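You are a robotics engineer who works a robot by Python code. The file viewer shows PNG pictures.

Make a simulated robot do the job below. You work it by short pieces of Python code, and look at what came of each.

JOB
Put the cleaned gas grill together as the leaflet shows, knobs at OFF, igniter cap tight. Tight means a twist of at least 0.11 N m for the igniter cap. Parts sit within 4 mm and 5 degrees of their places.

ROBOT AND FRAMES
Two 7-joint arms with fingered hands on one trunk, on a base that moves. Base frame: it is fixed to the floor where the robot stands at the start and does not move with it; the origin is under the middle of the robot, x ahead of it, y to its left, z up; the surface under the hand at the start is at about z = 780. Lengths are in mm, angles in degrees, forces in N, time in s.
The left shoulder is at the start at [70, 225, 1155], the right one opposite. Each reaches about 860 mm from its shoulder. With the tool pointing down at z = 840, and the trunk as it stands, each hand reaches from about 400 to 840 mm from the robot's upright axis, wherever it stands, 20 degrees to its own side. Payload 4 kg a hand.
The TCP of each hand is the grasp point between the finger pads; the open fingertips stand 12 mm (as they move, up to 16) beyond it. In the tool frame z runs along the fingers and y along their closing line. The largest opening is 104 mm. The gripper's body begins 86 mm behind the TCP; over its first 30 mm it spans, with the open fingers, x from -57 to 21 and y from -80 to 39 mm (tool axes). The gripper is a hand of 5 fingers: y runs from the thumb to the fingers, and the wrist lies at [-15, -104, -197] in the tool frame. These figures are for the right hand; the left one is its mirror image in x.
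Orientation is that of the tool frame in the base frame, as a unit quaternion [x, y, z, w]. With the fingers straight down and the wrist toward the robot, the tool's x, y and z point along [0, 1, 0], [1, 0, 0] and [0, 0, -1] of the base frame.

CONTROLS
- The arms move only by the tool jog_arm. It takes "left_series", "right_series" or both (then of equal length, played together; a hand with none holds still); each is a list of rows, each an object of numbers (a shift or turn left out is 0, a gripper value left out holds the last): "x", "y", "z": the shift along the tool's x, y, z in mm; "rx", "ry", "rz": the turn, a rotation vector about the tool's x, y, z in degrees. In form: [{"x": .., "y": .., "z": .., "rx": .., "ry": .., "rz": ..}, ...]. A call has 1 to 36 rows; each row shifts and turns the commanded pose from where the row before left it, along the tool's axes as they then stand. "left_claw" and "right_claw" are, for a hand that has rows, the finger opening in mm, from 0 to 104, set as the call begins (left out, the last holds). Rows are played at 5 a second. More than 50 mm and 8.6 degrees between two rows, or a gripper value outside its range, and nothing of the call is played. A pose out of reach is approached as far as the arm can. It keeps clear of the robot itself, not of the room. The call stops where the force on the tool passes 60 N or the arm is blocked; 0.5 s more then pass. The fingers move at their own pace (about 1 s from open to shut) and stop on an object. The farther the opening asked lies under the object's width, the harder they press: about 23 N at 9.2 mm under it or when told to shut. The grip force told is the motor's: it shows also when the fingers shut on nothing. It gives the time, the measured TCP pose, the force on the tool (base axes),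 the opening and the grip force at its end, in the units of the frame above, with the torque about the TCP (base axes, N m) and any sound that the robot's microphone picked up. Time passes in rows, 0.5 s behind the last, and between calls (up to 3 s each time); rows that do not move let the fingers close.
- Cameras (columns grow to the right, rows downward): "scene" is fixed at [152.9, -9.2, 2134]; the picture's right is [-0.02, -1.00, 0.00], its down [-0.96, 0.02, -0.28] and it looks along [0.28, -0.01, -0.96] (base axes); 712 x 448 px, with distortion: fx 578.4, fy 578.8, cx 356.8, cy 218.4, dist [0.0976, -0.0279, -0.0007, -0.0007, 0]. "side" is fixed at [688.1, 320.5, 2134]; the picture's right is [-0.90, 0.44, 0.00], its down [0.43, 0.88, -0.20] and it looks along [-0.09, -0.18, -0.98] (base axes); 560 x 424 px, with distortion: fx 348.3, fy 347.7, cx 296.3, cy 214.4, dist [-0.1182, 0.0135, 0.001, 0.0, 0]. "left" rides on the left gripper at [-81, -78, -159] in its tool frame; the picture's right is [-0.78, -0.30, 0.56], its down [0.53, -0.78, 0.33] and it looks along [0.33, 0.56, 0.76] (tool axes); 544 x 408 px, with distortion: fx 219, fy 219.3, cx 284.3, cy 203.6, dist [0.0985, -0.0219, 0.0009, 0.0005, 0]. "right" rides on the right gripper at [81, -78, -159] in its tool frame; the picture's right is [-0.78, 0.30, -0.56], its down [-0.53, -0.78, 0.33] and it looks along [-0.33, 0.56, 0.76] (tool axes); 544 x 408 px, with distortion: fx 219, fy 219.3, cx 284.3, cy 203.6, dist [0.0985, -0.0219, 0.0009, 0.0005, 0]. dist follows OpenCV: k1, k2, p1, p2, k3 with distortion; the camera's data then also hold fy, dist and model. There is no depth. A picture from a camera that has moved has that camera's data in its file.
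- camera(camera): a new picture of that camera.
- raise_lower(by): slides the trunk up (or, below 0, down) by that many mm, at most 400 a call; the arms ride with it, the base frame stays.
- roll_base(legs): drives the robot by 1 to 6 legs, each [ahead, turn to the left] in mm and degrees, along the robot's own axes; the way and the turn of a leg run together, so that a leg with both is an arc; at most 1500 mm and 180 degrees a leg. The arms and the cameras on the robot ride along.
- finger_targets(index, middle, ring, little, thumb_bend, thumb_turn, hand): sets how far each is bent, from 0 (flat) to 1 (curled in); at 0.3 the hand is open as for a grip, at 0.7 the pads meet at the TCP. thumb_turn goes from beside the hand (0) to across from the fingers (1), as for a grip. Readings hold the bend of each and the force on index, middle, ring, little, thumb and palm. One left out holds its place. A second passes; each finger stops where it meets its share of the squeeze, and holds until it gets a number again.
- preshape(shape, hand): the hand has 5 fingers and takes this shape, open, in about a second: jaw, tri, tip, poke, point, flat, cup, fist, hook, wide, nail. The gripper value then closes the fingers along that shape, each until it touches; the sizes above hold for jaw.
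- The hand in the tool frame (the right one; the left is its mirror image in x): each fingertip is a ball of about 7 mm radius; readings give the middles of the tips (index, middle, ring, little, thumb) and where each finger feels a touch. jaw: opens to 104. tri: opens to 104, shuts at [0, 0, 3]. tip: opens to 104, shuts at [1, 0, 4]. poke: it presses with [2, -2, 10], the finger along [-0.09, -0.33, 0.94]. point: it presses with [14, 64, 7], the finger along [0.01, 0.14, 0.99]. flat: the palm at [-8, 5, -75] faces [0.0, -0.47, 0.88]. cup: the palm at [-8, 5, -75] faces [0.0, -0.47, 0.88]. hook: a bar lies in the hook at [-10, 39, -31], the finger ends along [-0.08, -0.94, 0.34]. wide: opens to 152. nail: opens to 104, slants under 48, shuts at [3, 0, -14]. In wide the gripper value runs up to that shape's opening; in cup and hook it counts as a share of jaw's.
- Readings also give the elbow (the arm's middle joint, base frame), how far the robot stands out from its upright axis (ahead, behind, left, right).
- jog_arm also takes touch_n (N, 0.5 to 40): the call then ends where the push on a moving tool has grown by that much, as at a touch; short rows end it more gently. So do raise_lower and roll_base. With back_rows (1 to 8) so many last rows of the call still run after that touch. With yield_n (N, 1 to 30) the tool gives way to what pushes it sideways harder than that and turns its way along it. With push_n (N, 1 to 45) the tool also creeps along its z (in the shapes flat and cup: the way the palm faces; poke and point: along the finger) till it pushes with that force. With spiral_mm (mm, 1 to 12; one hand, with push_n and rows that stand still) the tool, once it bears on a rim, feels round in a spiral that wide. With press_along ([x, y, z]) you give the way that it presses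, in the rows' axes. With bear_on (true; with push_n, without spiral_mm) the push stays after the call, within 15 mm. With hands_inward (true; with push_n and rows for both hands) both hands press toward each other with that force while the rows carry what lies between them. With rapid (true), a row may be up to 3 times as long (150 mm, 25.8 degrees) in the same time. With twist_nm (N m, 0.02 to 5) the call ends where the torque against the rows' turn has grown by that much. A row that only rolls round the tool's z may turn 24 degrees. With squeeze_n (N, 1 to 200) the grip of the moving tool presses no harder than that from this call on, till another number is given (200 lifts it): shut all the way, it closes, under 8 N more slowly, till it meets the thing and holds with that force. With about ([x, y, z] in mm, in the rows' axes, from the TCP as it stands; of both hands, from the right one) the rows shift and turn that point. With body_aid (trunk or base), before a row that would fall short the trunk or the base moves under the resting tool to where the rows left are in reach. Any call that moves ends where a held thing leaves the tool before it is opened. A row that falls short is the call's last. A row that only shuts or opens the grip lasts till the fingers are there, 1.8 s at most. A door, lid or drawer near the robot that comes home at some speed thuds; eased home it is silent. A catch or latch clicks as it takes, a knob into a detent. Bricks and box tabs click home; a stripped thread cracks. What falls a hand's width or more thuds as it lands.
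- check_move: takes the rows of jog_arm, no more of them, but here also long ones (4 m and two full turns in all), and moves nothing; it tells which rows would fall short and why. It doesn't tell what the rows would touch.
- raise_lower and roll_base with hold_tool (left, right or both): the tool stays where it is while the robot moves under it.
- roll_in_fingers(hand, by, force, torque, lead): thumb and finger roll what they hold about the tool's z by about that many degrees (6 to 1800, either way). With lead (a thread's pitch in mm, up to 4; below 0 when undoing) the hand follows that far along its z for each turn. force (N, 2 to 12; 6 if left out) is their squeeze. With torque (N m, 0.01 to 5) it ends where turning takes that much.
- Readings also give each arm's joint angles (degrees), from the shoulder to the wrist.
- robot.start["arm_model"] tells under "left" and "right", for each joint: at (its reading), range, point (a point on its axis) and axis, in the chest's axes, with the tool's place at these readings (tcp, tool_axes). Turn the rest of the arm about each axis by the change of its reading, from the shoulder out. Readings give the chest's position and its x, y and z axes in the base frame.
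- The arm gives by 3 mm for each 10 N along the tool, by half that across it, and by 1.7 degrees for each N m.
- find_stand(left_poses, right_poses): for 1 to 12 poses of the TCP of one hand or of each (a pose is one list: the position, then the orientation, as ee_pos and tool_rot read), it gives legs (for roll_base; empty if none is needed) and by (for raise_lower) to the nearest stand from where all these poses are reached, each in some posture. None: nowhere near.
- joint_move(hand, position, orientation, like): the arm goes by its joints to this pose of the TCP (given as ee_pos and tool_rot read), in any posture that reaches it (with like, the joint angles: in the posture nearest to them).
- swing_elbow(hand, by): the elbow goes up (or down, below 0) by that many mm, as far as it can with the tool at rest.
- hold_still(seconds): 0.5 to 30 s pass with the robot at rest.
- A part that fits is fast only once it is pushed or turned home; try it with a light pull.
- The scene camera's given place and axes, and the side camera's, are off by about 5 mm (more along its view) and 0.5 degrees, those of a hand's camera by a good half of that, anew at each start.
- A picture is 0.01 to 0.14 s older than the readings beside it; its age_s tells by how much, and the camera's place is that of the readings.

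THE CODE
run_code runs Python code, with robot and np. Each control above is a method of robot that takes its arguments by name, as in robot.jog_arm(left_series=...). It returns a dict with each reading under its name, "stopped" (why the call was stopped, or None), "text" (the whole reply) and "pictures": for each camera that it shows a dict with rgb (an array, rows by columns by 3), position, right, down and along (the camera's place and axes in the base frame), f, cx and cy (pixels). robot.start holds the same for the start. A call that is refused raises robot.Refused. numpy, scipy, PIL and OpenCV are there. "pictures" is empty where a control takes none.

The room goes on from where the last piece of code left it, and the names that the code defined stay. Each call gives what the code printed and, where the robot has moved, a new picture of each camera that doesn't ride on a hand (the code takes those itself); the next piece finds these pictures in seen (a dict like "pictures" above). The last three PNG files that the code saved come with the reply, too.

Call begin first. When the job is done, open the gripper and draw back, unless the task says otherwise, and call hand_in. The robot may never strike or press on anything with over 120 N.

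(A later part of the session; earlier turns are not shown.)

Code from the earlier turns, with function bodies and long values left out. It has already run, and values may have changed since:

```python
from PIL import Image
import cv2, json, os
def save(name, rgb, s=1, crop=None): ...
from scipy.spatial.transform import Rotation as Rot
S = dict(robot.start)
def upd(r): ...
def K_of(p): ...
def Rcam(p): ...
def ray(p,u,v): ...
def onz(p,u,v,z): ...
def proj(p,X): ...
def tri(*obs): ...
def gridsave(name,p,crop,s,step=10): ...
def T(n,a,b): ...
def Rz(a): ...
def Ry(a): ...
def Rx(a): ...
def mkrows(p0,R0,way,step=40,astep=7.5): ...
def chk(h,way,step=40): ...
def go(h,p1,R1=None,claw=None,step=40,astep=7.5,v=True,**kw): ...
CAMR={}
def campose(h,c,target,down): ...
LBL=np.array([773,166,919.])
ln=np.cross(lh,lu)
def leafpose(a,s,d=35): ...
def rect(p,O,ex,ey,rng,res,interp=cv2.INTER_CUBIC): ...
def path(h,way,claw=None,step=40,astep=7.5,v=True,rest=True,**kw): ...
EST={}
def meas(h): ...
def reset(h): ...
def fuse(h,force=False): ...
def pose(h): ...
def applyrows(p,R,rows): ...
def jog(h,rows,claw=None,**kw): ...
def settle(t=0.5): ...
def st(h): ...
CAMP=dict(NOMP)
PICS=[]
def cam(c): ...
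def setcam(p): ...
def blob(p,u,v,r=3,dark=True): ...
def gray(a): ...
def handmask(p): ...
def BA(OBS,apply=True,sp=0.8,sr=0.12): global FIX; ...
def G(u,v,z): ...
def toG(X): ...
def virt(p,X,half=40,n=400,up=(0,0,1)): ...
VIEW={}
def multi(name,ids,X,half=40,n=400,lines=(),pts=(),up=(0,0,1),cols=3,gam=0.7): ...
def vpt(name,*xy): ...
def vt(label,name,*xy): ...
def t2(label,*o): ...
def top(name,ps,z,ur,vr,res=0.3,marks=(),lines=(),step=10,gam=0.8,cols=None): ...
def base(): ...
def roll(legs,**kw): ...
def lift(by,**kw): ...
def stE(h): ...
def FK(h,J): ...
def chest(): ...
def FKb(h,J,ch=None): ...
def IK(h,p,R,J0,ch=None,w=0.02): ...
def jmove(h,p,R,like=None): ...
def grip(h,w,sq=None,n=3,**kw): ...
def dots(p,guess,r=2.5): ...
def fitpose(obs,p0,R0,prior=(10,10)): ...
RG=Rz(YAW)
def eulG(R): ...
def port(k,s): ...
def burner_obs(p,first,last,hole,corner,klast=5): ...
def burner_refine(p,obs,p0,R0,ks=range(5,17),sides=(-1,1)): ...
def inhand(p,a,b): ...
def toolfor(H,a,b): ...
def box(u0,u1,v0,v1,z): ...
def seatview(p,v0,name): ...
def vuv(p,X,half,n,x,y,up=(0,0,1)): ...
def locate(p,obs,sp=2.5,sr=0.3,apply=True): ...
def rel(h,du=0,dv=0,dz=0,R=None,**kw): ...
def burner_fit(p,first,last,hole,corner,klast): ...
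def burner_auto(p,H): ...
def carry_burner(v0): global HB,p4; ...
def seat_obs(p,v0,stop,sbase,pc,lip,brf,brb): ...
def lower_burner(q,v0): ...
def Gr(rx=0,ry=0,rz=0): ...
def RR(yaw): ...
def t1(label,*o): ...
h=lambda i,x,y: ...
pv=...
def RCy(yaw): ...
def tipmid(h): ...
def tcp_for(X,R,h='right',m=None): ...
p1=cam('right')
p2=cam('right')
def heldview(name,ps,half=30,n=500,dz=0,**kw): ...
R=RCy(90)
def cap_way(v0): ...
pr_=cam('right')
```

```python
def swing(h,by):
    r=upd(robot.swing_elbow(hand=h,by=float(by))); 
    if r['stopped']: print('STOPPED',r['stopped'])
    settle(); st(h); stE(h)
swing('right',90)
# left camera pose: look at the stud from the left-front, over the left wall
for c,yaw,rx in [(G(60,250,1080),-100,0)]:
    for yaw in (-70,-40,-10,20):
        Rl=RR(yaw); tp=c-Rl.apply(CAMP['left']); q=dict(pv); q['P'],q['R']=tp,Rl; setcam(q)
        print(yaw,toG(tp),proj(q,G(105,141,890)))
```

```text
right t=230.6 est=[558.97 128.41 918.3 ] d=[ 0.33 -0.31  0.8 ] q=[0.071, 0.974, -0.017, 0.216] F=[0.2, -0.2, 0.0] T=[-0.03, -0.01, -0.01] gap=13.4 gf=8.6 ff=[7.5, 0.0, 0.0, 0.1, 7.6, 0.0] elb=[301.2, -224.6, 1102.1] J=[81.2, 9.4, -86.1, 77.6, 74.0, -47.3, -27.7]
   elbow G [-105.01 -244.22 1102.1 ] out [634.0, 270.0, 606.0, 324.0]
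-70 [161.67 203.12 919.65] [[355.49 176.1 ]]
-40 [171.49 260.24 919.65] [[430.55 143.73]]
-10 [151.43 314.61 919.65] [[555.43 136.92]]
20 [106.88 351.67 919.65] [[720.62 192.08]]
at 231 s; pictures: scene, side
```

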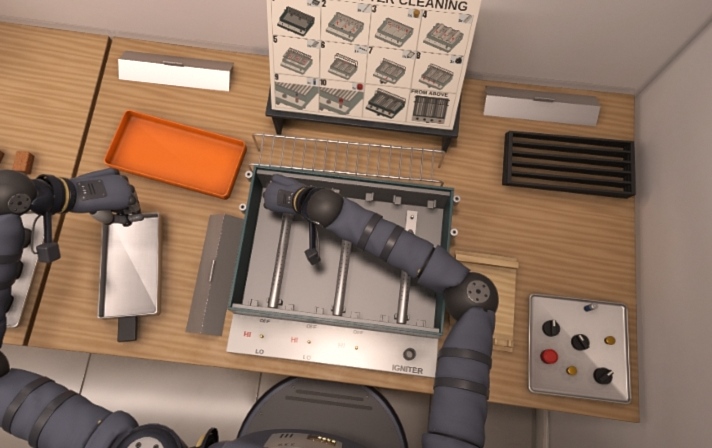

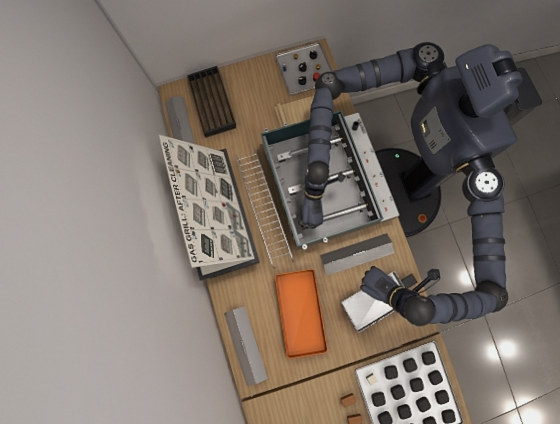

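```python
def hand_spheres(h,P,R,fist=True):
    s=1 if h=='right' else -1
    L=[((-15,10,-45),38),((-15,0,-85),45),((-10,-35,-60),28),((-12,-45,-130),38),((-15,-104,-197),48),((81,-78,-159),24),((40,-80,-160),15)]
    if not fist: L+=[((-15,20,-10),28),((0,-25,-10),18)]
    return [(P+R.apply([c[0]*s,c[1],c[2]]),r) for c,r in L]
def arm_spheres(h,J):
    _,_,pts=FKb(h,J); out=[]
    for t in np.linspace(0,1,6): out.append((pts[1]+(pts[3]-pts[1])*t,60)); out.append((pts[3]+(pts[5]-pts[3])*t,58-12*t))
    return out
BOXES=[(-157,157,-236,236,782,956),(-245,-157,-218,218,782,935),(-275,700,-690,1500,0,800),(295,700,-225,225,782,930),(-2000,2000,-900,-675,0,2500),(590,900,-900,2000,0,2500),(195,280,-235,235,782,875)]
def clearance(sph,others=(),boxes=None):
    m=1e9
    for c,r in sph:
        g=toG(c)
        for b in (boxes or BOXES):
            d=np.linalg.norm([max(b[0]-g[0],0,g[0]-b[1]),max(b[2]-g[1],0,g[1]-b[3]),max(b[4]-g[2],0,g[2]-b[5])])-r; m=min(m,d)
        if abs(g[1])<225+r and g[2]<1180+r: m=min(m,(c-LBL)@ln-r)
        for c2,r2 in others: m=min(m,np.linalg.norm(c-c2)-r-r2)
    return m
def viewpose(h,c,X,n=400,seed=0,want=35):
    o='left' if h=='right' else 'right'; oth=hand_spheres(o,*pose(o),fist=False)+arm_spheres(o,S[o+'_joint angles'])
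    rng=np.random.default_rng(seed); cand=[]; J0=np.array(S[h+'_joint angles']); R0=pose(h)[1]
    d=(X-c)/np.linalg.norm(X-c)
    for _ in range(n):
        u,v=rng.uniform(340,490),rng.uniform(60,350)
        if h=='right': u=568.6-u
        dc=np.array([(u-284.3)/219,(v-203.6)/219,1]); dc/=np.linalg.norm(dc)
        Rc=Rot.from_rotvec(d*rng.uniform(0,2*np.pi))*Rot.align_vectors([d],[dc])[0]; R=Rc*CAMR[h].inv(); P=c-R.apply(CAMP[h])
        cl=clearance(hand_spheres(h,P,R),oth)
        if cl>want: cand.append((np.degrees((R*R0.inv()).magnitude())-min(cl,60)*0.5,P,R,cl,(u,v)))
    cand.sort(key=lambda t:t[0])
    for sc_,P,R,cl,uv in cand[:25]:
        J,e=IK(h,P,R,J0); ca=clearance(arm_spheres(h,J),oth)
        if e<1 and ca>want: print('view',toG(P),'turn',round(np.degrees((R*R0.inv()).magnitude())),'clear',round(cl),round(ca),np.round(uv),J); return P,R
    print('none',len(cand))
def pathclear(h,way):
    o='left' if h=='right' else 'right'; oth=hand_spheres(o,*pose(o),fist=False)+arm_spheres(o,S[o+'_joint angles'])
    p,R=pose(h); m=1e9
    for w in mkrows(p,R,way,30,6): p,R=applyrows(p,R,[w]); m=min(m,clearance(hand_spheres(h,p,R),oth))
    return m
vp=viewpose('left',G(-5,255,1040),G(105,141,890))
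print(pathclear('left',[vp]),chk('left',[vp])[:100])
```

```text
view [128.21 310.32 907.93] turn 34 clear 37 129 [424.  64.] [ 54.53  54.25 -51.32  97.4   55.1  -60.32   4.39]
37.239704450896284 every row is in reach
left fingertips at the last pose, as now bent (base frame): [[590.0, 282.0, 96
at 231 s; pictures: scene, side
```

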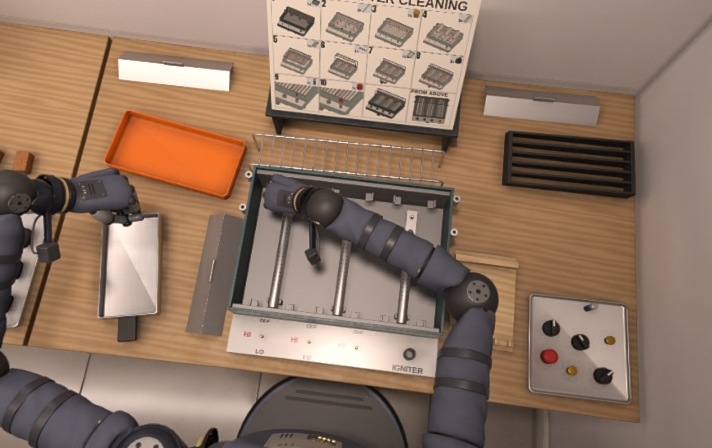

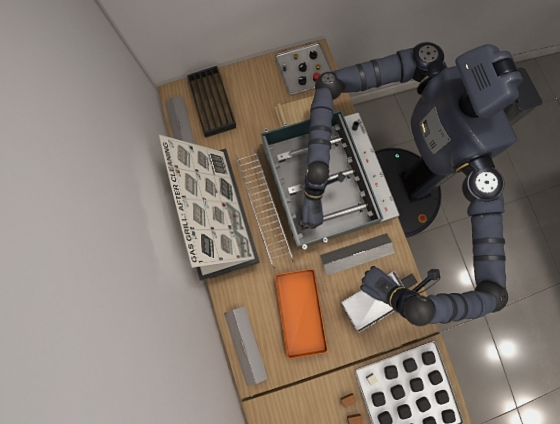

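```python
go('left',*vp); stE('left')
rel('right',1.5,0.7,-13,step=6,touch_n=5)
def two(name,X,half=25,n=550,**kw):
    a=cam('right'); b=cam('left'); multi(name,[a['id'],b['id']],X,half,n,gam=0.55,**kw); return a,b
a_,b_=two('a.png',G(105,141,892)); save('b.png',b_['rgb'],2)
```

```text
left t=233.0 est=[608.47 292.23 908.22] d=[-1.07 -1.13  1.38] q=[0.886, 0.449, 0.119, -0.019] F=[0.3, -0.4, 0.3] T=[0.02, 0.01, 0.02] gap=0.1 gf=0.0 ff=[0.0, 0.0, 0.1, 0.0, 0.0, 0.0] elb=[261.1, 538.1, 1064.8] J=[60.3, 56.3, -59.6, 97.5, 56.6, -57.5, 7.5]
   elbow G [-249.95  505.65 1064.8 ] out [662.0, 270.0, 567.0, 324.0]
right t=234.5 est=[560.7  128.74 905.47] d=[ 0.3  -1.74  0.33] q=[0.071, 0.973, -0.015, 0.217] F=[-1.0, -1.1, -0.3] T=[-0.01, -0.02, 0.01] gap=13.4 gf=7.7 ff=[7.4, 0.0, 0.0, 0.1, 7.5, 0.1] elb=[300.9, -221.1, 1100.1] J=[79.8, 9.3, -86.5, 76.9, 73.2, -46.2, -28.2]
at 235 s; pictures: scene, side, a.png, b.png
```

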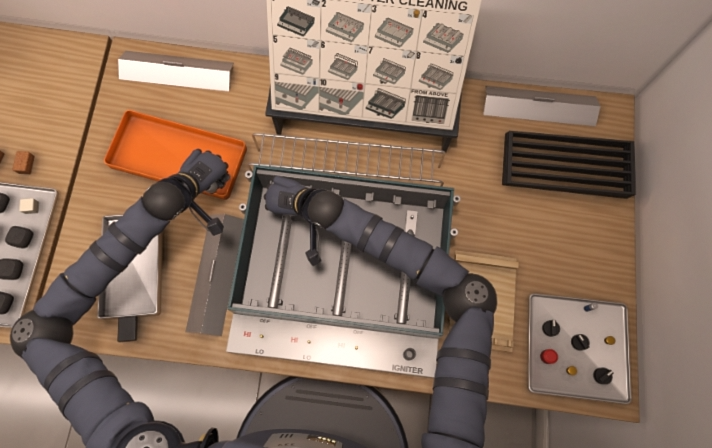

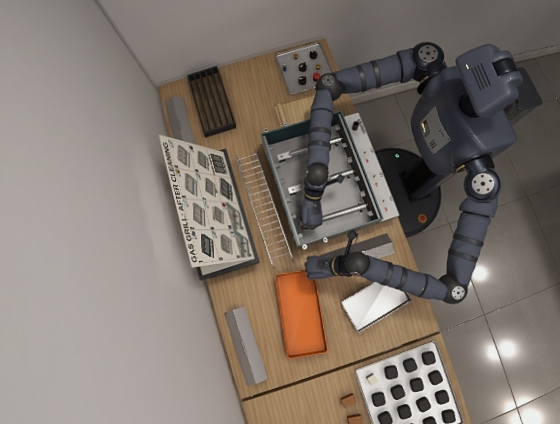

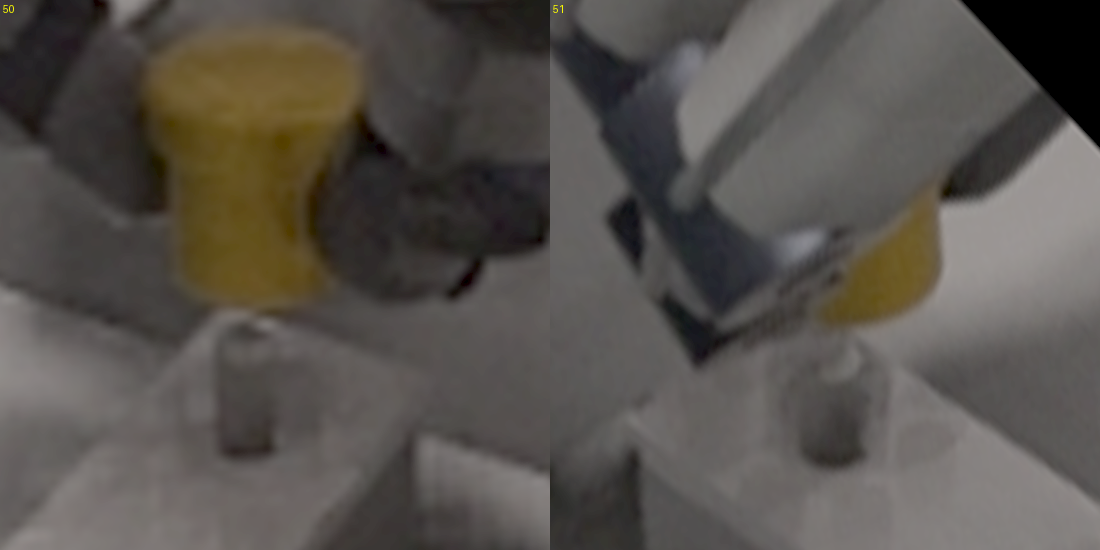

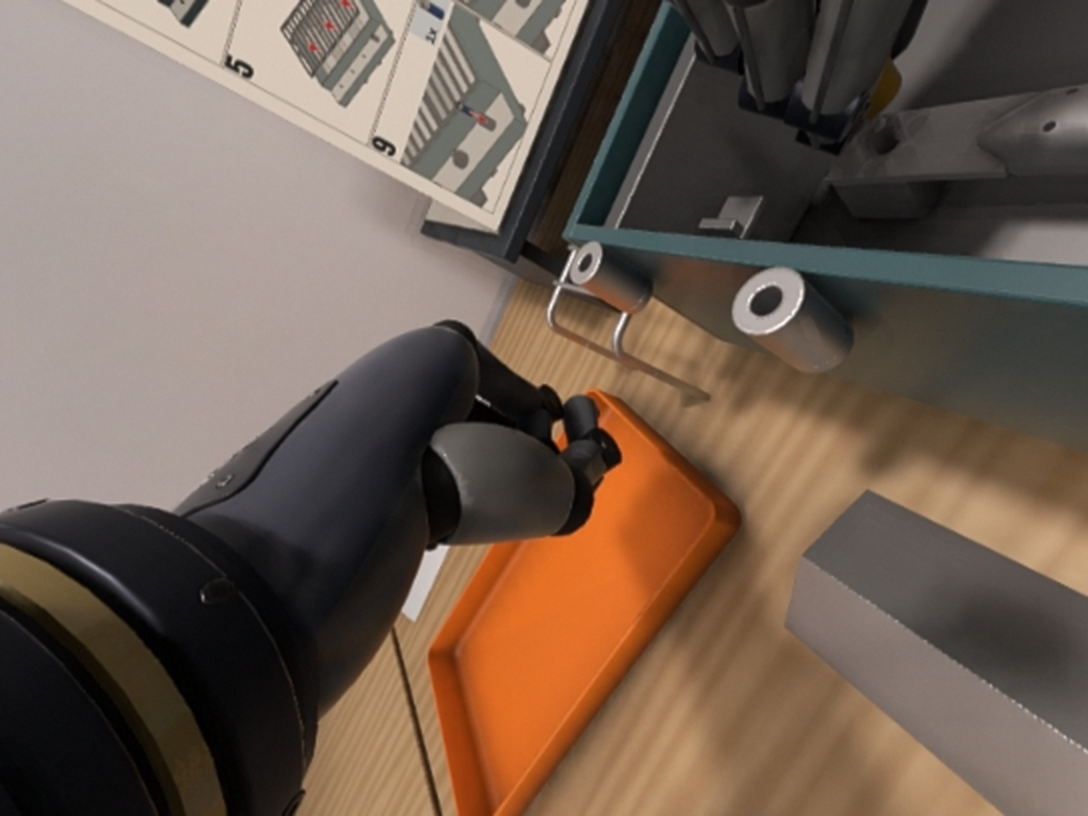

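```python
def off2(name,ids,dpx):
    A=[];b=[]
    for i,d in zip(ids,dpx):
        X,ex,ey,half,n=VIEW[name][i][:5]; A.append(RG.inv().apply(ex)[:2]); b.append(d*2*half/n)
    return np.linalg.lstsq(np.array(A),np.array(b),rcond=None)[0]
d=off2('a.png',[a_['id'],b_['id']],[10,28]); print(d)
rel('right',-d[0],-d[1],-3,step=3,touch_n=4)
a_,b_=two('a.png',G(105,141,892))
```

```text
[-1.67 -1.94]
right t=235.9 est=[562.74 130.5  902.58] d=[1.16 0.7  0.72] q=[0.071, 0.973, -0.015, 0.217] F=[0.1, 0.7, -0.2] T=[0.01, 0.01, -0.01] gap=13.5 gf=8.0 ff=[7.3, 0.1, 0.0, 0.0, 7.2, 0.0] elb=[301.8, -217.5, 1097.1] J=[79.6, 8.6, -86.5, 75.9, 73.2, -46.0, -28.6]
at 236 s; pictures: scene, side, a.png
```

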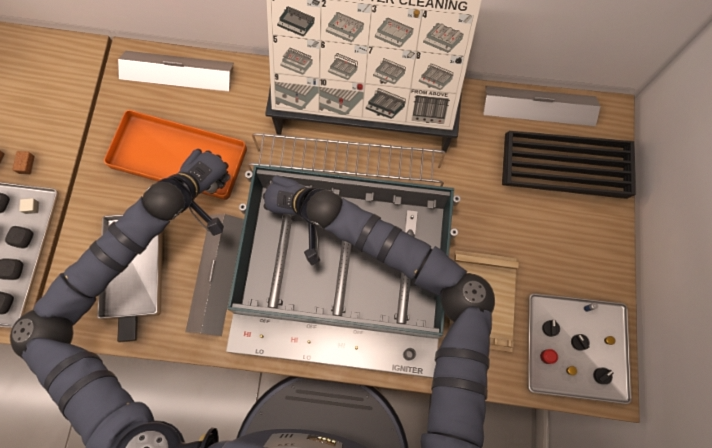

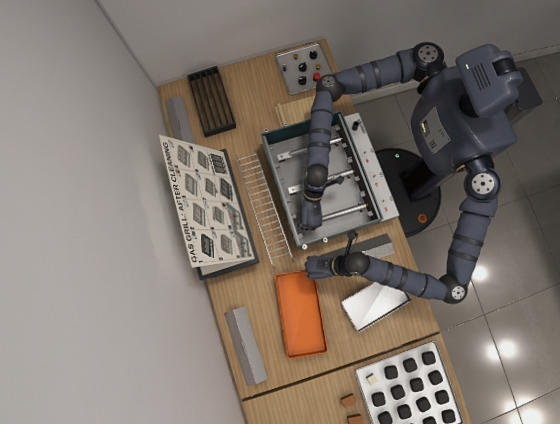

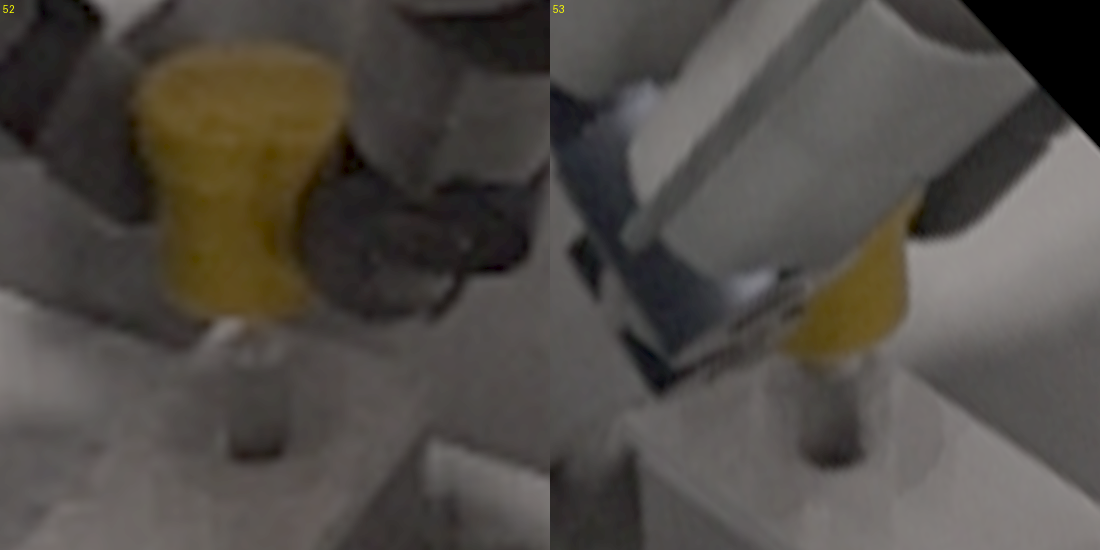

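```python
d=off2('a.png',[a_['id'],b_['id']],[-17,-6]); print(d)
rel('right',-d[0]*.85,-d[1]*.85,-2,step=3,touch_n=4)
a_,b_=two('a.png',G(105,141,892))
```

```text
[-0.62  1.42]
right t=237.1 est=[563.12 129.17 900.64] d=[ 0.28 -0.67  0.46] q=[0.071, 0.973, -0.015, 0.217] F=[0.1, 0.1, -0.5] T=[-0.03, 0.01, 0.0] gap=13.5 gf=8.0 ff=[7.3, 0.1, 0.0, 0.0, 7.4, 0.0] elb=[302.2, -220.6, 1095.6] J=[79.4, 8.7, -86.6, 75.9, 73.2, -45.8, -28.8]
at 237 s; pictures: scene, side, a.png
```

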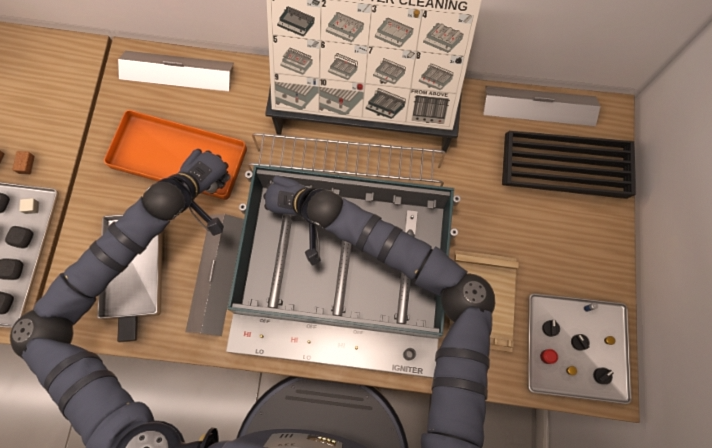

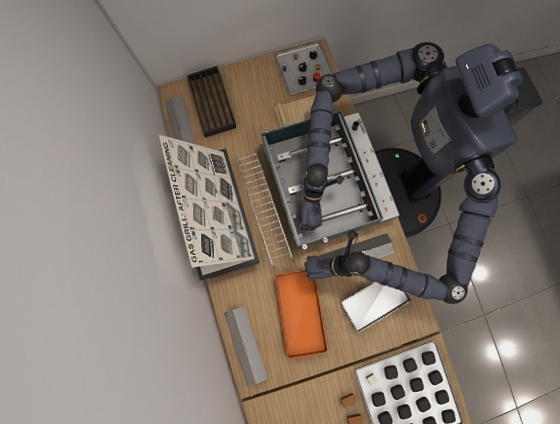

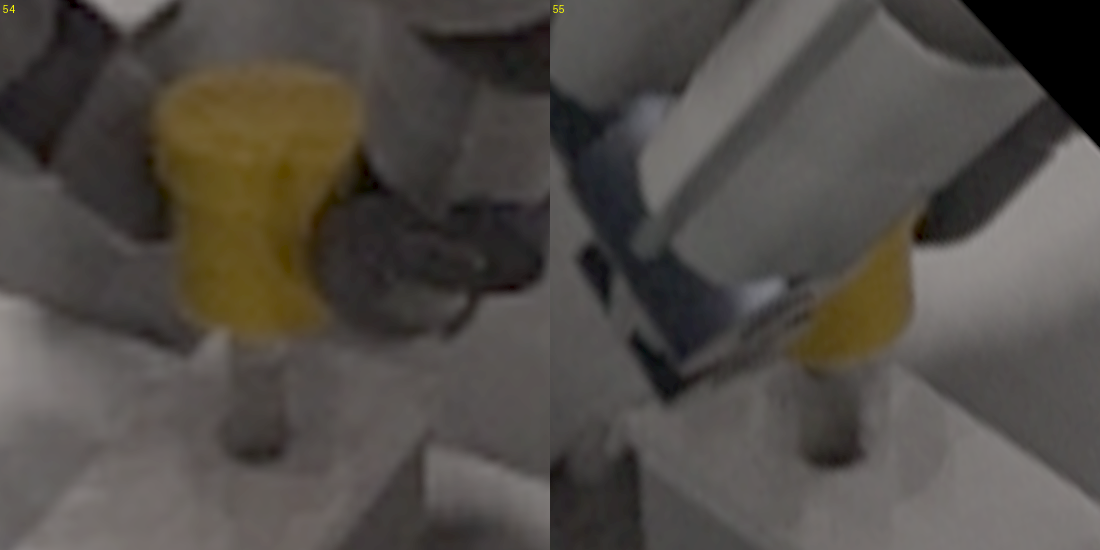

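```python
z0=pose('right')[0][2]
r=rel('right',0,0,-18,step=1.5,touch_n=5); print('down',z0-pose('right')[0][2]); print([l for l in r['text'].split('\n') if 'sound' in l or 'heard' in l or 'stopped' in l])
a_,b_=two('a.png',G(105,141,885))
```

```text
STOPPED stopped in row 12 (right hand): the force on the tool changed by as much as was asked; the commanded pose now lies on the row's line, as far along as the tool got
right t=240.4 est=[563.12 129.17 888.4 ] d=[0.88 0.03 0.2 ] q=[0.071, 0.973, -0.015, 0.217] F=[-1.5, 0.9, 0.2] T=[0.0, -0.05, -0.02] gap=12.0 gf=4.6 ff=[5.4, 0.0, 0.0, 0.1, 5.0, 0.0] elb=[301.6, -220.1, 1085.6] J=[78.0, 8.5, -86.8, 75.0, 72.4, -44.8, -29.5]
   err [ 0.    0.   -5.76]
down 12.243500387866789
["stopped in row 12 (right hand): the force on the tool changed by as much as was asked; the commanded pose now lies on the row's line, as far along as the tool got"]
at 240 s; pictures: scene, side, a.png
```

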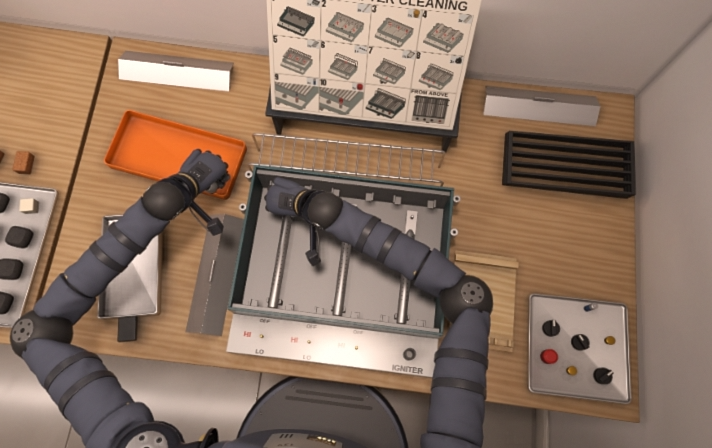

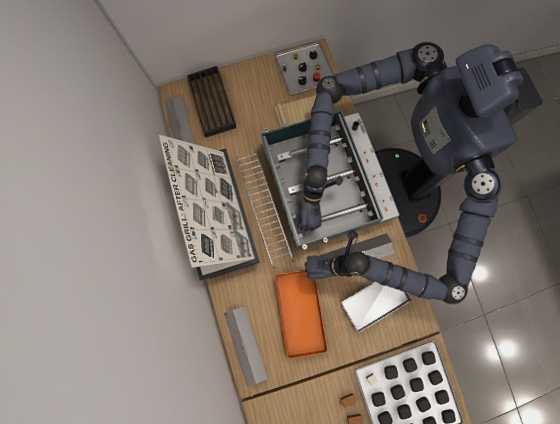

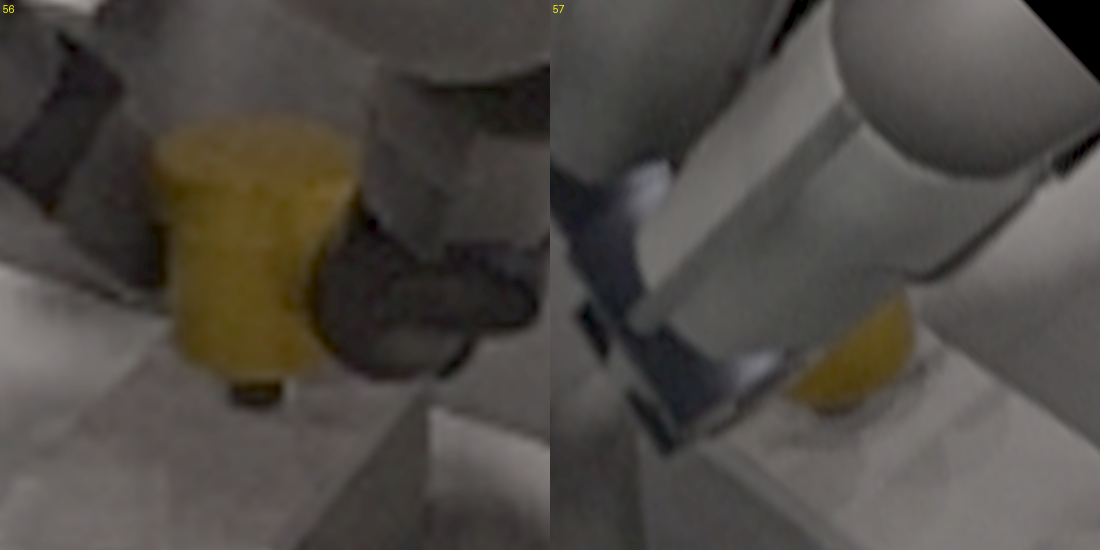

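```python
rel('right',-0.8,0,0,v=False)
r=grip('right',28)
a_,b_=two('a.png',G(105,141,885))
```

```text
right t=243.8 est=[562.52 129.19 888.45] d=[ 1.38 -0.69 -0.35] q=[0.071, 0.973, -0.015, 0.217] F=[0.0, 0.6, 0.4] T=[0.04, -0.01, 0.06] gap=27.9 gf=0.0 ff=[0.0, 0.0, 0.0, 0.0, 0.0, 0.0] elb=[301.6, -220.1, 1085.6] J=[78.0, 8.4, -86.9, 75.0, 72.3, -44.8, -29.4]
   tips [[0.0, 20.8, 3.7], [-9.5, -4.5, -48.0], [-25.0, -6.8, -55.0], [-36.9, -8.5, -62.1], [-0.1, -21.7, 1.7]]
at 244 s; pictures: scene, side, a.png
```

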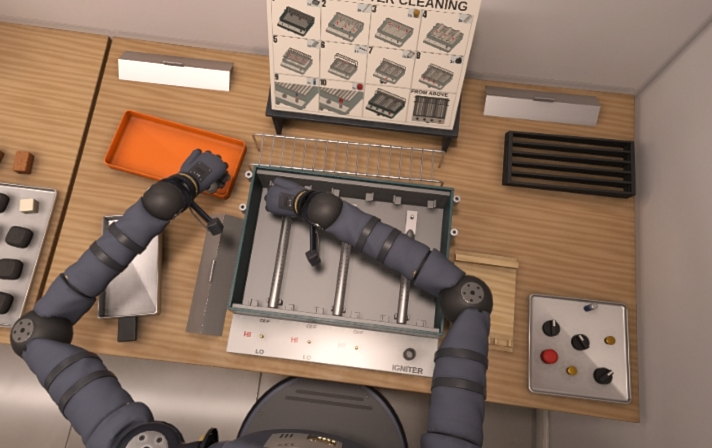

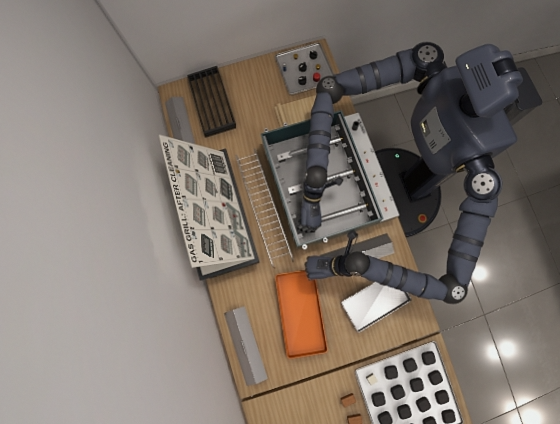

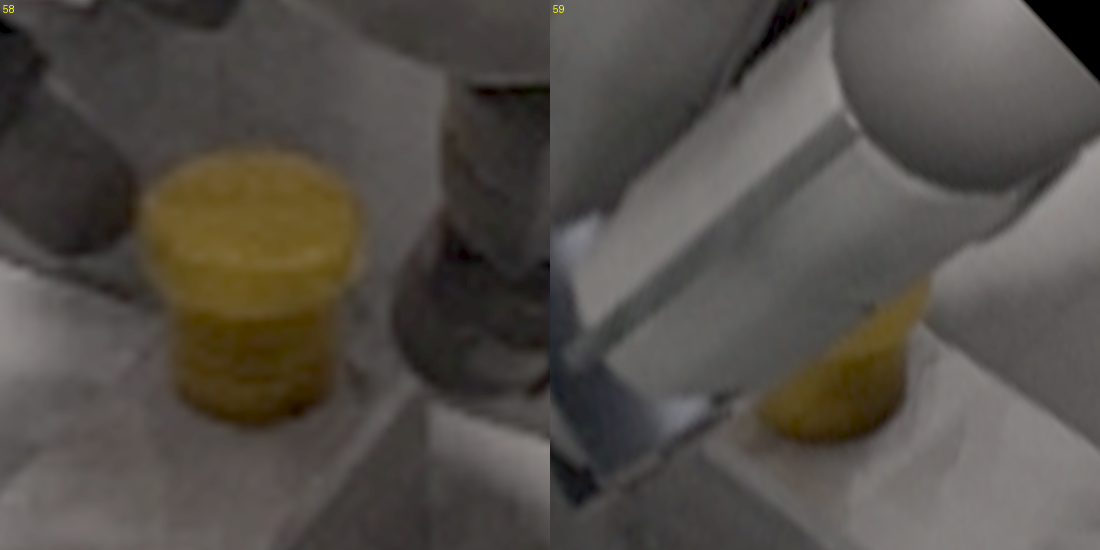

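```python
def sounds(r): return [l for l in r['text'].split('\n') if any(w in l for w in ('sound','heard','click','thud','micro','stopped','snap','went'))]
def pressdown(h,F,n=6,**kw):
    R=pose(h)[1]; d=R.inv().apply([0,0,-1])
    r=jog(h,[{'z':0}]*n,push_n=F,press_along=[float(a) for a in d],**kw); st(h); print(sounds(r)); return r
rel('right',0,0,22,step=8,v=False)
grip('right',0,8)
r=rel('right',0,0,-14,step=2,touch_n=4); print(sounds(r)); print('ball mid',toG(pose('right')[0]+pose('right')[1].apply([0,0,3.4])))
a_,b_=two('a.png',G(105,141,890))
```

```text
right t=247.9 est=[562.79 129.08 910.26] d=[ 1.61 -0.58 -0.46] q=[0.071, 0.973, -0.015, 0.217] F=[-0.5, 0.5, 1.4] T=[0.01, 0.01, -0.01] gap=0.0 gf=8.3 ff=[0.0, 0.0, 0.0, 0.0, 0.0, 0.0] elb=[303.6, -215.7, 1095.0] J=[79.7, 8.8, -85.6, 76.1, 73.4, -46.9, -29.0]
   tips [[2.1, 0.5, 2.9], [-8.5, -4.2, -50.0], [-24.5, -6.8, -58.2], [-35.5, -7.4, -64.1], [-0.6, -10.6, 3.2]]
STOPPED stopped in row 6 (right hand): the force on the tool changed by as much as was asked; the commanded pose now lies on the row's line, as far along as the tool got
right t=250.4 est=[562.79 129.08 902.4 ] d=[ 3.11 -1.78 -0.1 ] q=[0.071, 0.973, -0.015, 0.217] F=[-0.1, -0.2, 1.5] T=[0.0, 0.01, -0.01] gap=0.0 gf=7.4 ff=[0.0, 0.0, 0.1, 0.1, 0.0, 0.0] elb=[301.4, -217.5, 1096.2] J=[79.0, 8.7, -85.7, 75.7, 73.0, -46.4, -29.3]
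   err [ 0.    0.   -6.14]
['heard: snap', "stopped in row 6 (right hand): the force on the tool changed by as much as was asked; the commanded pose now lies on the row's line, as far along as the tool got"]
ball mid [106.72 142.16 899.32]
at 251 s; pictures: scene, side, a.png
```

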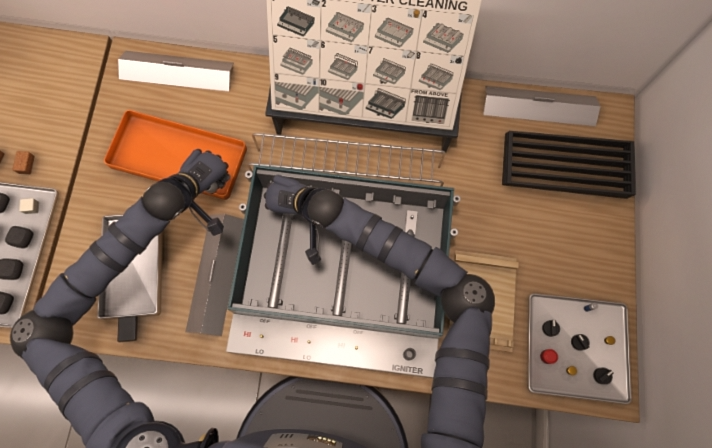

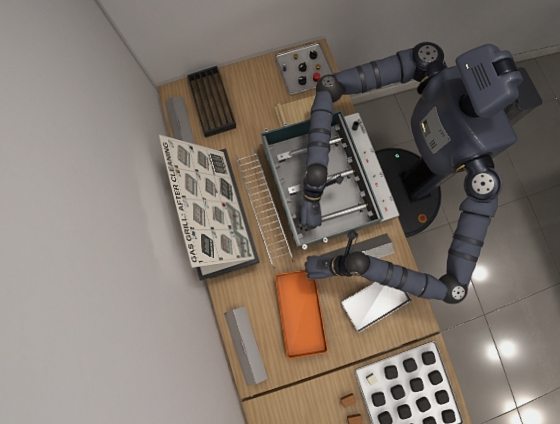

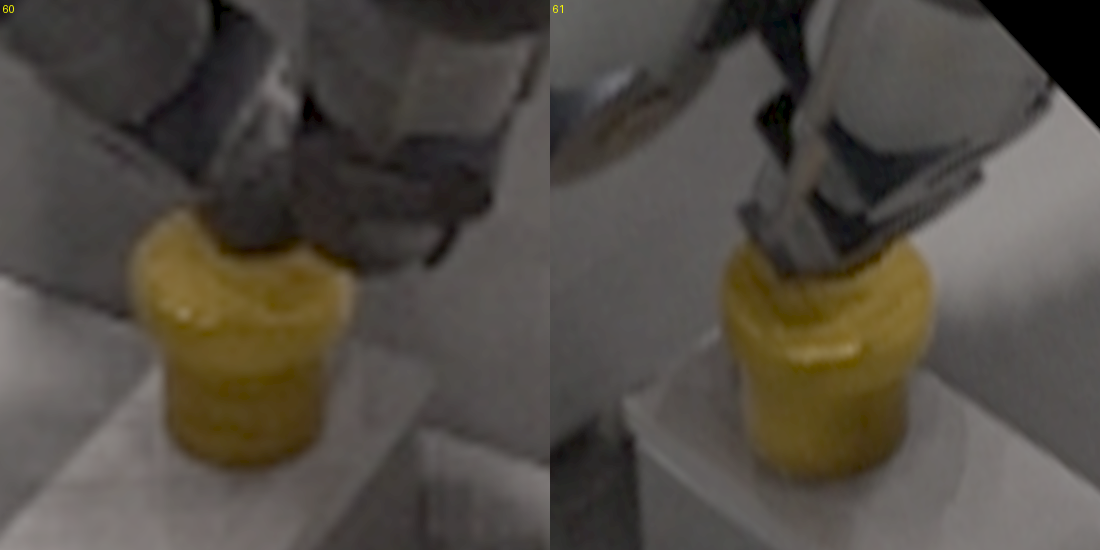

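```python
P0,R0=pose('right')
r=pressdown('right',12)
go('right',P0+[0,0,8],R0,v=False)
grip('right',28)
go('right',P0+[-1.0,-1.0,-15.5],R0,step=5,touch_n=4)
grip('right',0,8)
r=rel('right',0,0,4,step=0.5,touch_n=3); print(sounds(r))
a_,b_=two('a.png',G(105,141,890))
```

```text
right t=253.9 est=[565.7 127.7 902. ] d=[0. 0. 0.] q=[0.071, 0.973, -0.013, 0.22] F=[0.8, -0.6, 11.9] T=[0.05, -0.02, 0.03] gap=0.0 gf=8.7 ff=[18.9, 0.1, 0.1, 0.0, 0.0, 0.0] elb=[298.5, -218.8, 1090.1] J=[78.7, 8.8, -85.7, 75.8, 72.5, -45.9, -29.3]
[]
right t=256.9 est=[562.39 129.09 906.65] d=[-0.29  0.21 -3.85] q=[0.066, 0.975, -0.017, 0.212] F=[0.7, 0.4, -0.3] T=[-0.02, -0.01, 0.0] gap=28.5 gf=0.1 ff=[0.0, 0.1, 0.0, 0.0, 0.0, 0.0] elb=[300.9, -218.1, 1091.2] J=[78.9, 8.6, -85.4, 75.6, 73.8, -47.1, -30.2]
   tips [[-0.4, 22.7, 4.0], [-9.2, -4.5, -46.5], [-25.2, -7.0, -55.6], [-36.8, -8.1, -61.8], [0.3, -22.0, 3.1]]
right t=258.7 est=[560.85 128.26 886.23] d=[-1.85  0.34 -1.33] q=[0.07, 0.974, -0.017, 0.217] F=[0.5, 0.1, 0.6] T=[0.0, 0.0, -0.05] gap=28.5 gf=0.0 ff=[0.0, 0.0, 0.0, 0.0, 0.0, 0.0] elb=[299.1, -215.8, 1081.5] J=[77.1, 8.9, -86.4, 76.1, 71.0, -45.4, -28.7]
right t=261.1 est=[560.85 128.26 886.23] d=[-1.55 -0.26 -1.63] q=[0.07, 0.974, -0.016, 0.217] F=[0.3, 2.6, 0.2] T=[0.04, -0.01, 0.03] gap=9.4 gf=8.1 ff=[8.9, 0.1, 0.1, 0.1, 6.5, 0.1] elb=[299.1, -215.8, 1081.5] J=[77.1, 8.9, -86.4, 76.0, 71.0, -45.2, -28.8]
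   tips [[1.1, 11.8, 5.3], [-7.9, -2.4, -57.4], [-25.4, -5.3, -64.9], [-36.4, -5.5, -69.0], [0.5, -12.7, 3.0]]
STOPPED stopped in row 7 (right hand): the force on the tool changed by as much as was asked; the commanded pose now lies on the row's line, as far along as the tool got
right t=263.6 est=[560.85 128.26 884.9 ] d=[-1.15  0.14  0.  ] q=[0.07, 0.974, -0.016, 0.217] F=[-0.5, 1.9, -0.6] T=[0.07, -0.03, 0.01] gap=9.1 gf=8.1 ff=[9.0, 0.1, 0.1, 0.1, 7.2, 0.1] elb=[299.6, -216.9, 1081.3] J=[77.1, 8.8, -86.3, 75.9, 71.1, -45.3, -28.9]
   err [0.   0.   5.33]
["stopped in row 7 (right hand): the force on the tool changed by as much as was asked; the commanded pose now lies on the row's line, as far along as the tool got"]
at 264 s; pictures: scene, side, a.png
```

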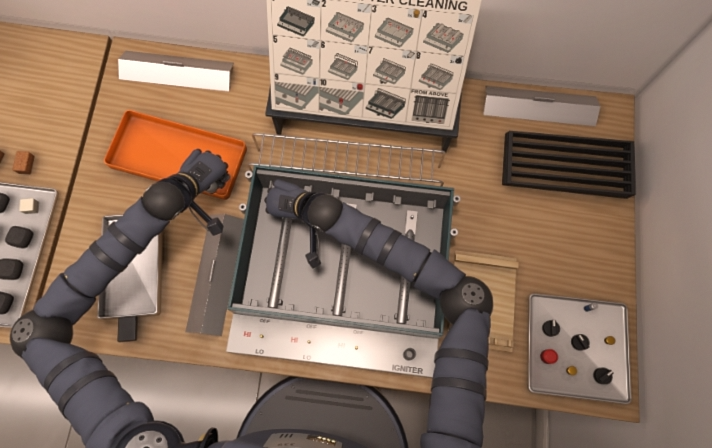

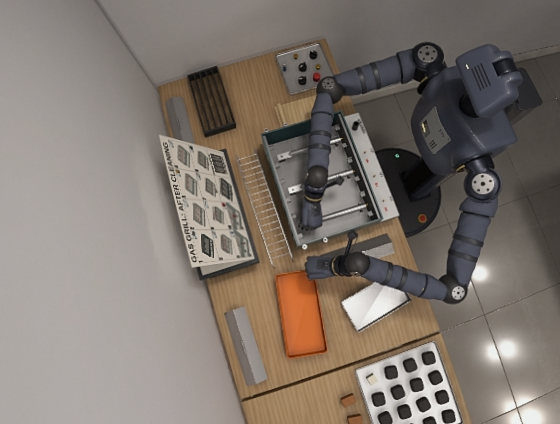

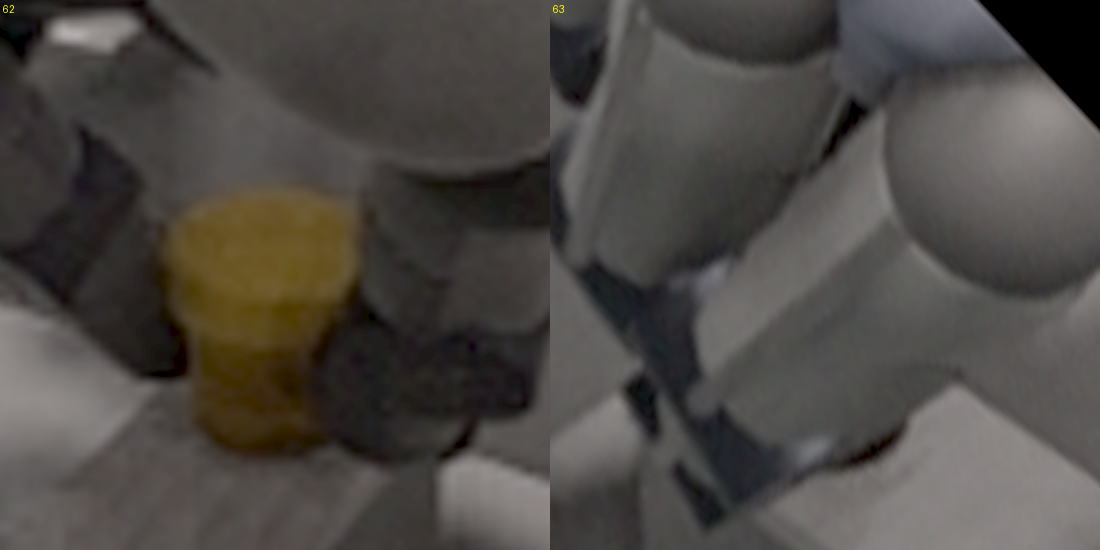

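```python
def reset(h):
    p,R=meas(h); F=R.inv().apply(S[h+'_ft_force']); 
    if np.linalg.norm(F)>2.5: p=p-R.apply(F*[.15,.15,.3])
    EST[h]=dict(p=p,R=R,P=np.eye(3)*2.3,n=1,last=meas(h)[0])
grip('right',28)
rel('right',-3,0,60,step=12,v=False)
a_,b_=two('a.png',G(105,141,885))
R=RCy(30)
way=[(G(50,100,1010),RCy(90)),(G(-60,-330,1020),RCy(70)),(G(-140,-480,950),RCy(40)),(tcp_for(G(-179.5,-527.3,860),R),R)]
print(chk('right',way+[(tcp_for(G(-179.5,-527.3,792),R),R)])[:400])
```

```text
right t=266.0 est=[560.85 128.26 884.9 ] d=[-1.45  0.64 -0.3 ] q=[0.07, 0.974, -0.017, 0.217] F=[0.1, 0.3, 0.0] T=[0.01, 0.01, 0.0] gap=29.6 gf=0.0 ff=[0.0, 0.1, 0.1, 0.0, 0.0, 0.0] elb=[297.5, -219.4, 1080.9] J=[77.1, 8.7, -86.3, 75.8, 71.1, -45.4, -28.9]
   tips [[0.3, 22.1, 3.6], [-8.7, -4.1, -48.5], [-25.3, -8.1, -54.6], [-36.4, -8.2, -61.0], [-0.5, -21.5, 2.8]]
every row is in reach
right fingertips at the last pose, as now bent (base frame): [[209.0, -487.0, 792.0], [180.0, -483.0, 843.0], [181.0, -496.0, 857.0], [183.0, -503.0, 867.0], [168.0, -503.0, 793.0]]
at 268 s; pictures: scene, side, a.png
```

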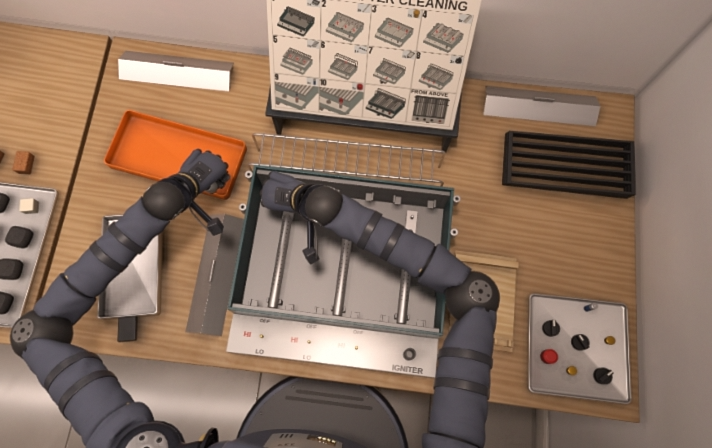

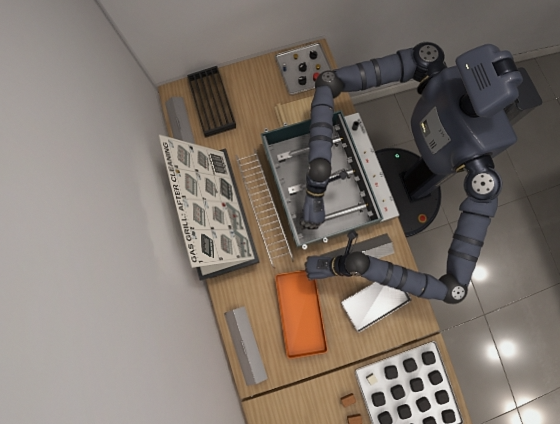

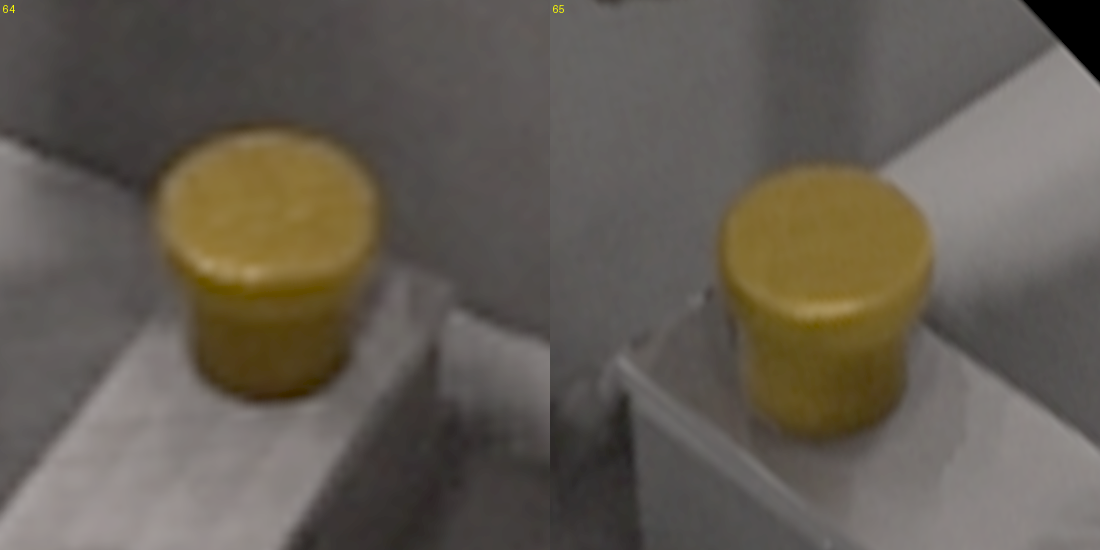

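```python
multi('a.png',[59,61,65],G(105,141,880),18,420,gam=0.55,lines=[[G(95,131,z),G(115,151,z)] for z in (866,)])
for i in (59,61,65): print(PICS[i]['position'])
```

```text
[ 468.95  255.5  1040.25]
[ 468.95  255.5  1040.25]
[ 469.33  255.33 1040.59]
at 268 s; pictures: a.png
```

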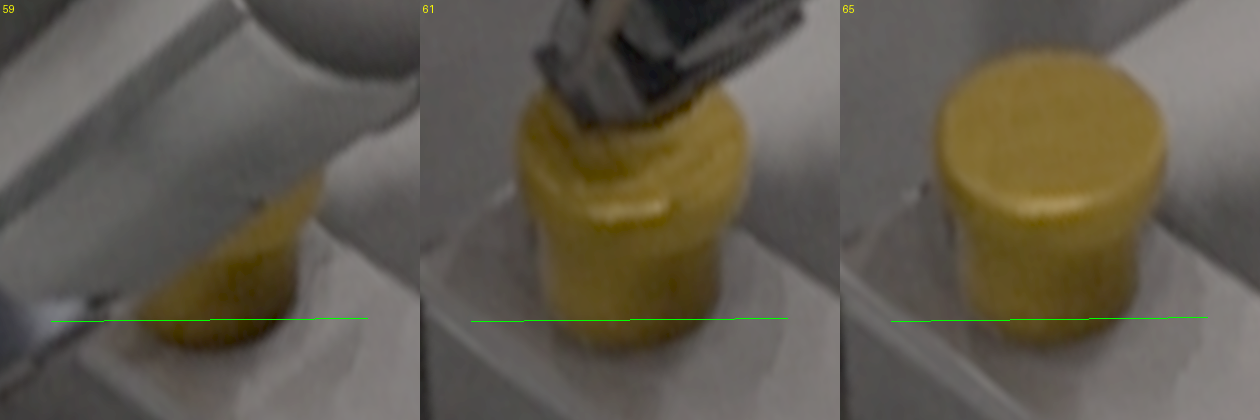

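```python
go('left',G(20,380,1060),RR(-50),v=False)
path('right',way,step=40,claw=28); stE('right')
def cap_look(X,R):
    go('right',tcp_for(X+[0,0,17],R),R,step=12)
    p=cam('right'); multi('a.png',[p['id']],X,40,600,pts=[X]+[p['P']+p['R'].apply(S['right_fingertips'][k]) for k in (0,4)]); return p
XB=G(-179.5,-527.3,805); p=cap_look(XB,R); stE('right')
```

```text
right t=275.6 est=[ 187.33 -493.51  863.2 ] d=[-1.63 -0.49  0.2 ] q=[0.543, 0.811, -0.119, 0.18] F=[-0.3, -0.1, -0.6] T=[0.0, 0.0, 0.03] gap=29.6 gf=0.1 ff=[0.1, 0.0, 0.1, 0.0, 0.0, 0.1] elb=[-208.5, -412.7, 1188.8] J=[74.6, 121.7, -103.0, 120.9, 86.5, -19.9, -41.7]
   elbow G [-583.89 -500.84 1188.8 ] out [579.0, 270.0, 601.0, 588.0]
right t=277.4 est=[ 187.92 -493.66  825.41] d=[ 0.38 -1.24  0.89] q=[0.543, 0.811, -0.119, 0.18] F=[-0.3, 0.6, -0.2] T=[0.0, 0.05, 0.02] gap=29.6 gf=0.0 ff=[0.1, 0.0, 0.0, 0.1, 0.0, 0.0] elb=[-189.3, -423.1, 1181.7] J=[74.5, 118.1, -109.7, 118.2, 78.6, -13.6, -36.0]
   elbow G [-563.43 -508.5  1181.7 ] out [579.0, 270.0, 601.0, 594.0]
at 277 s; pictures: scene, side, a.png
```

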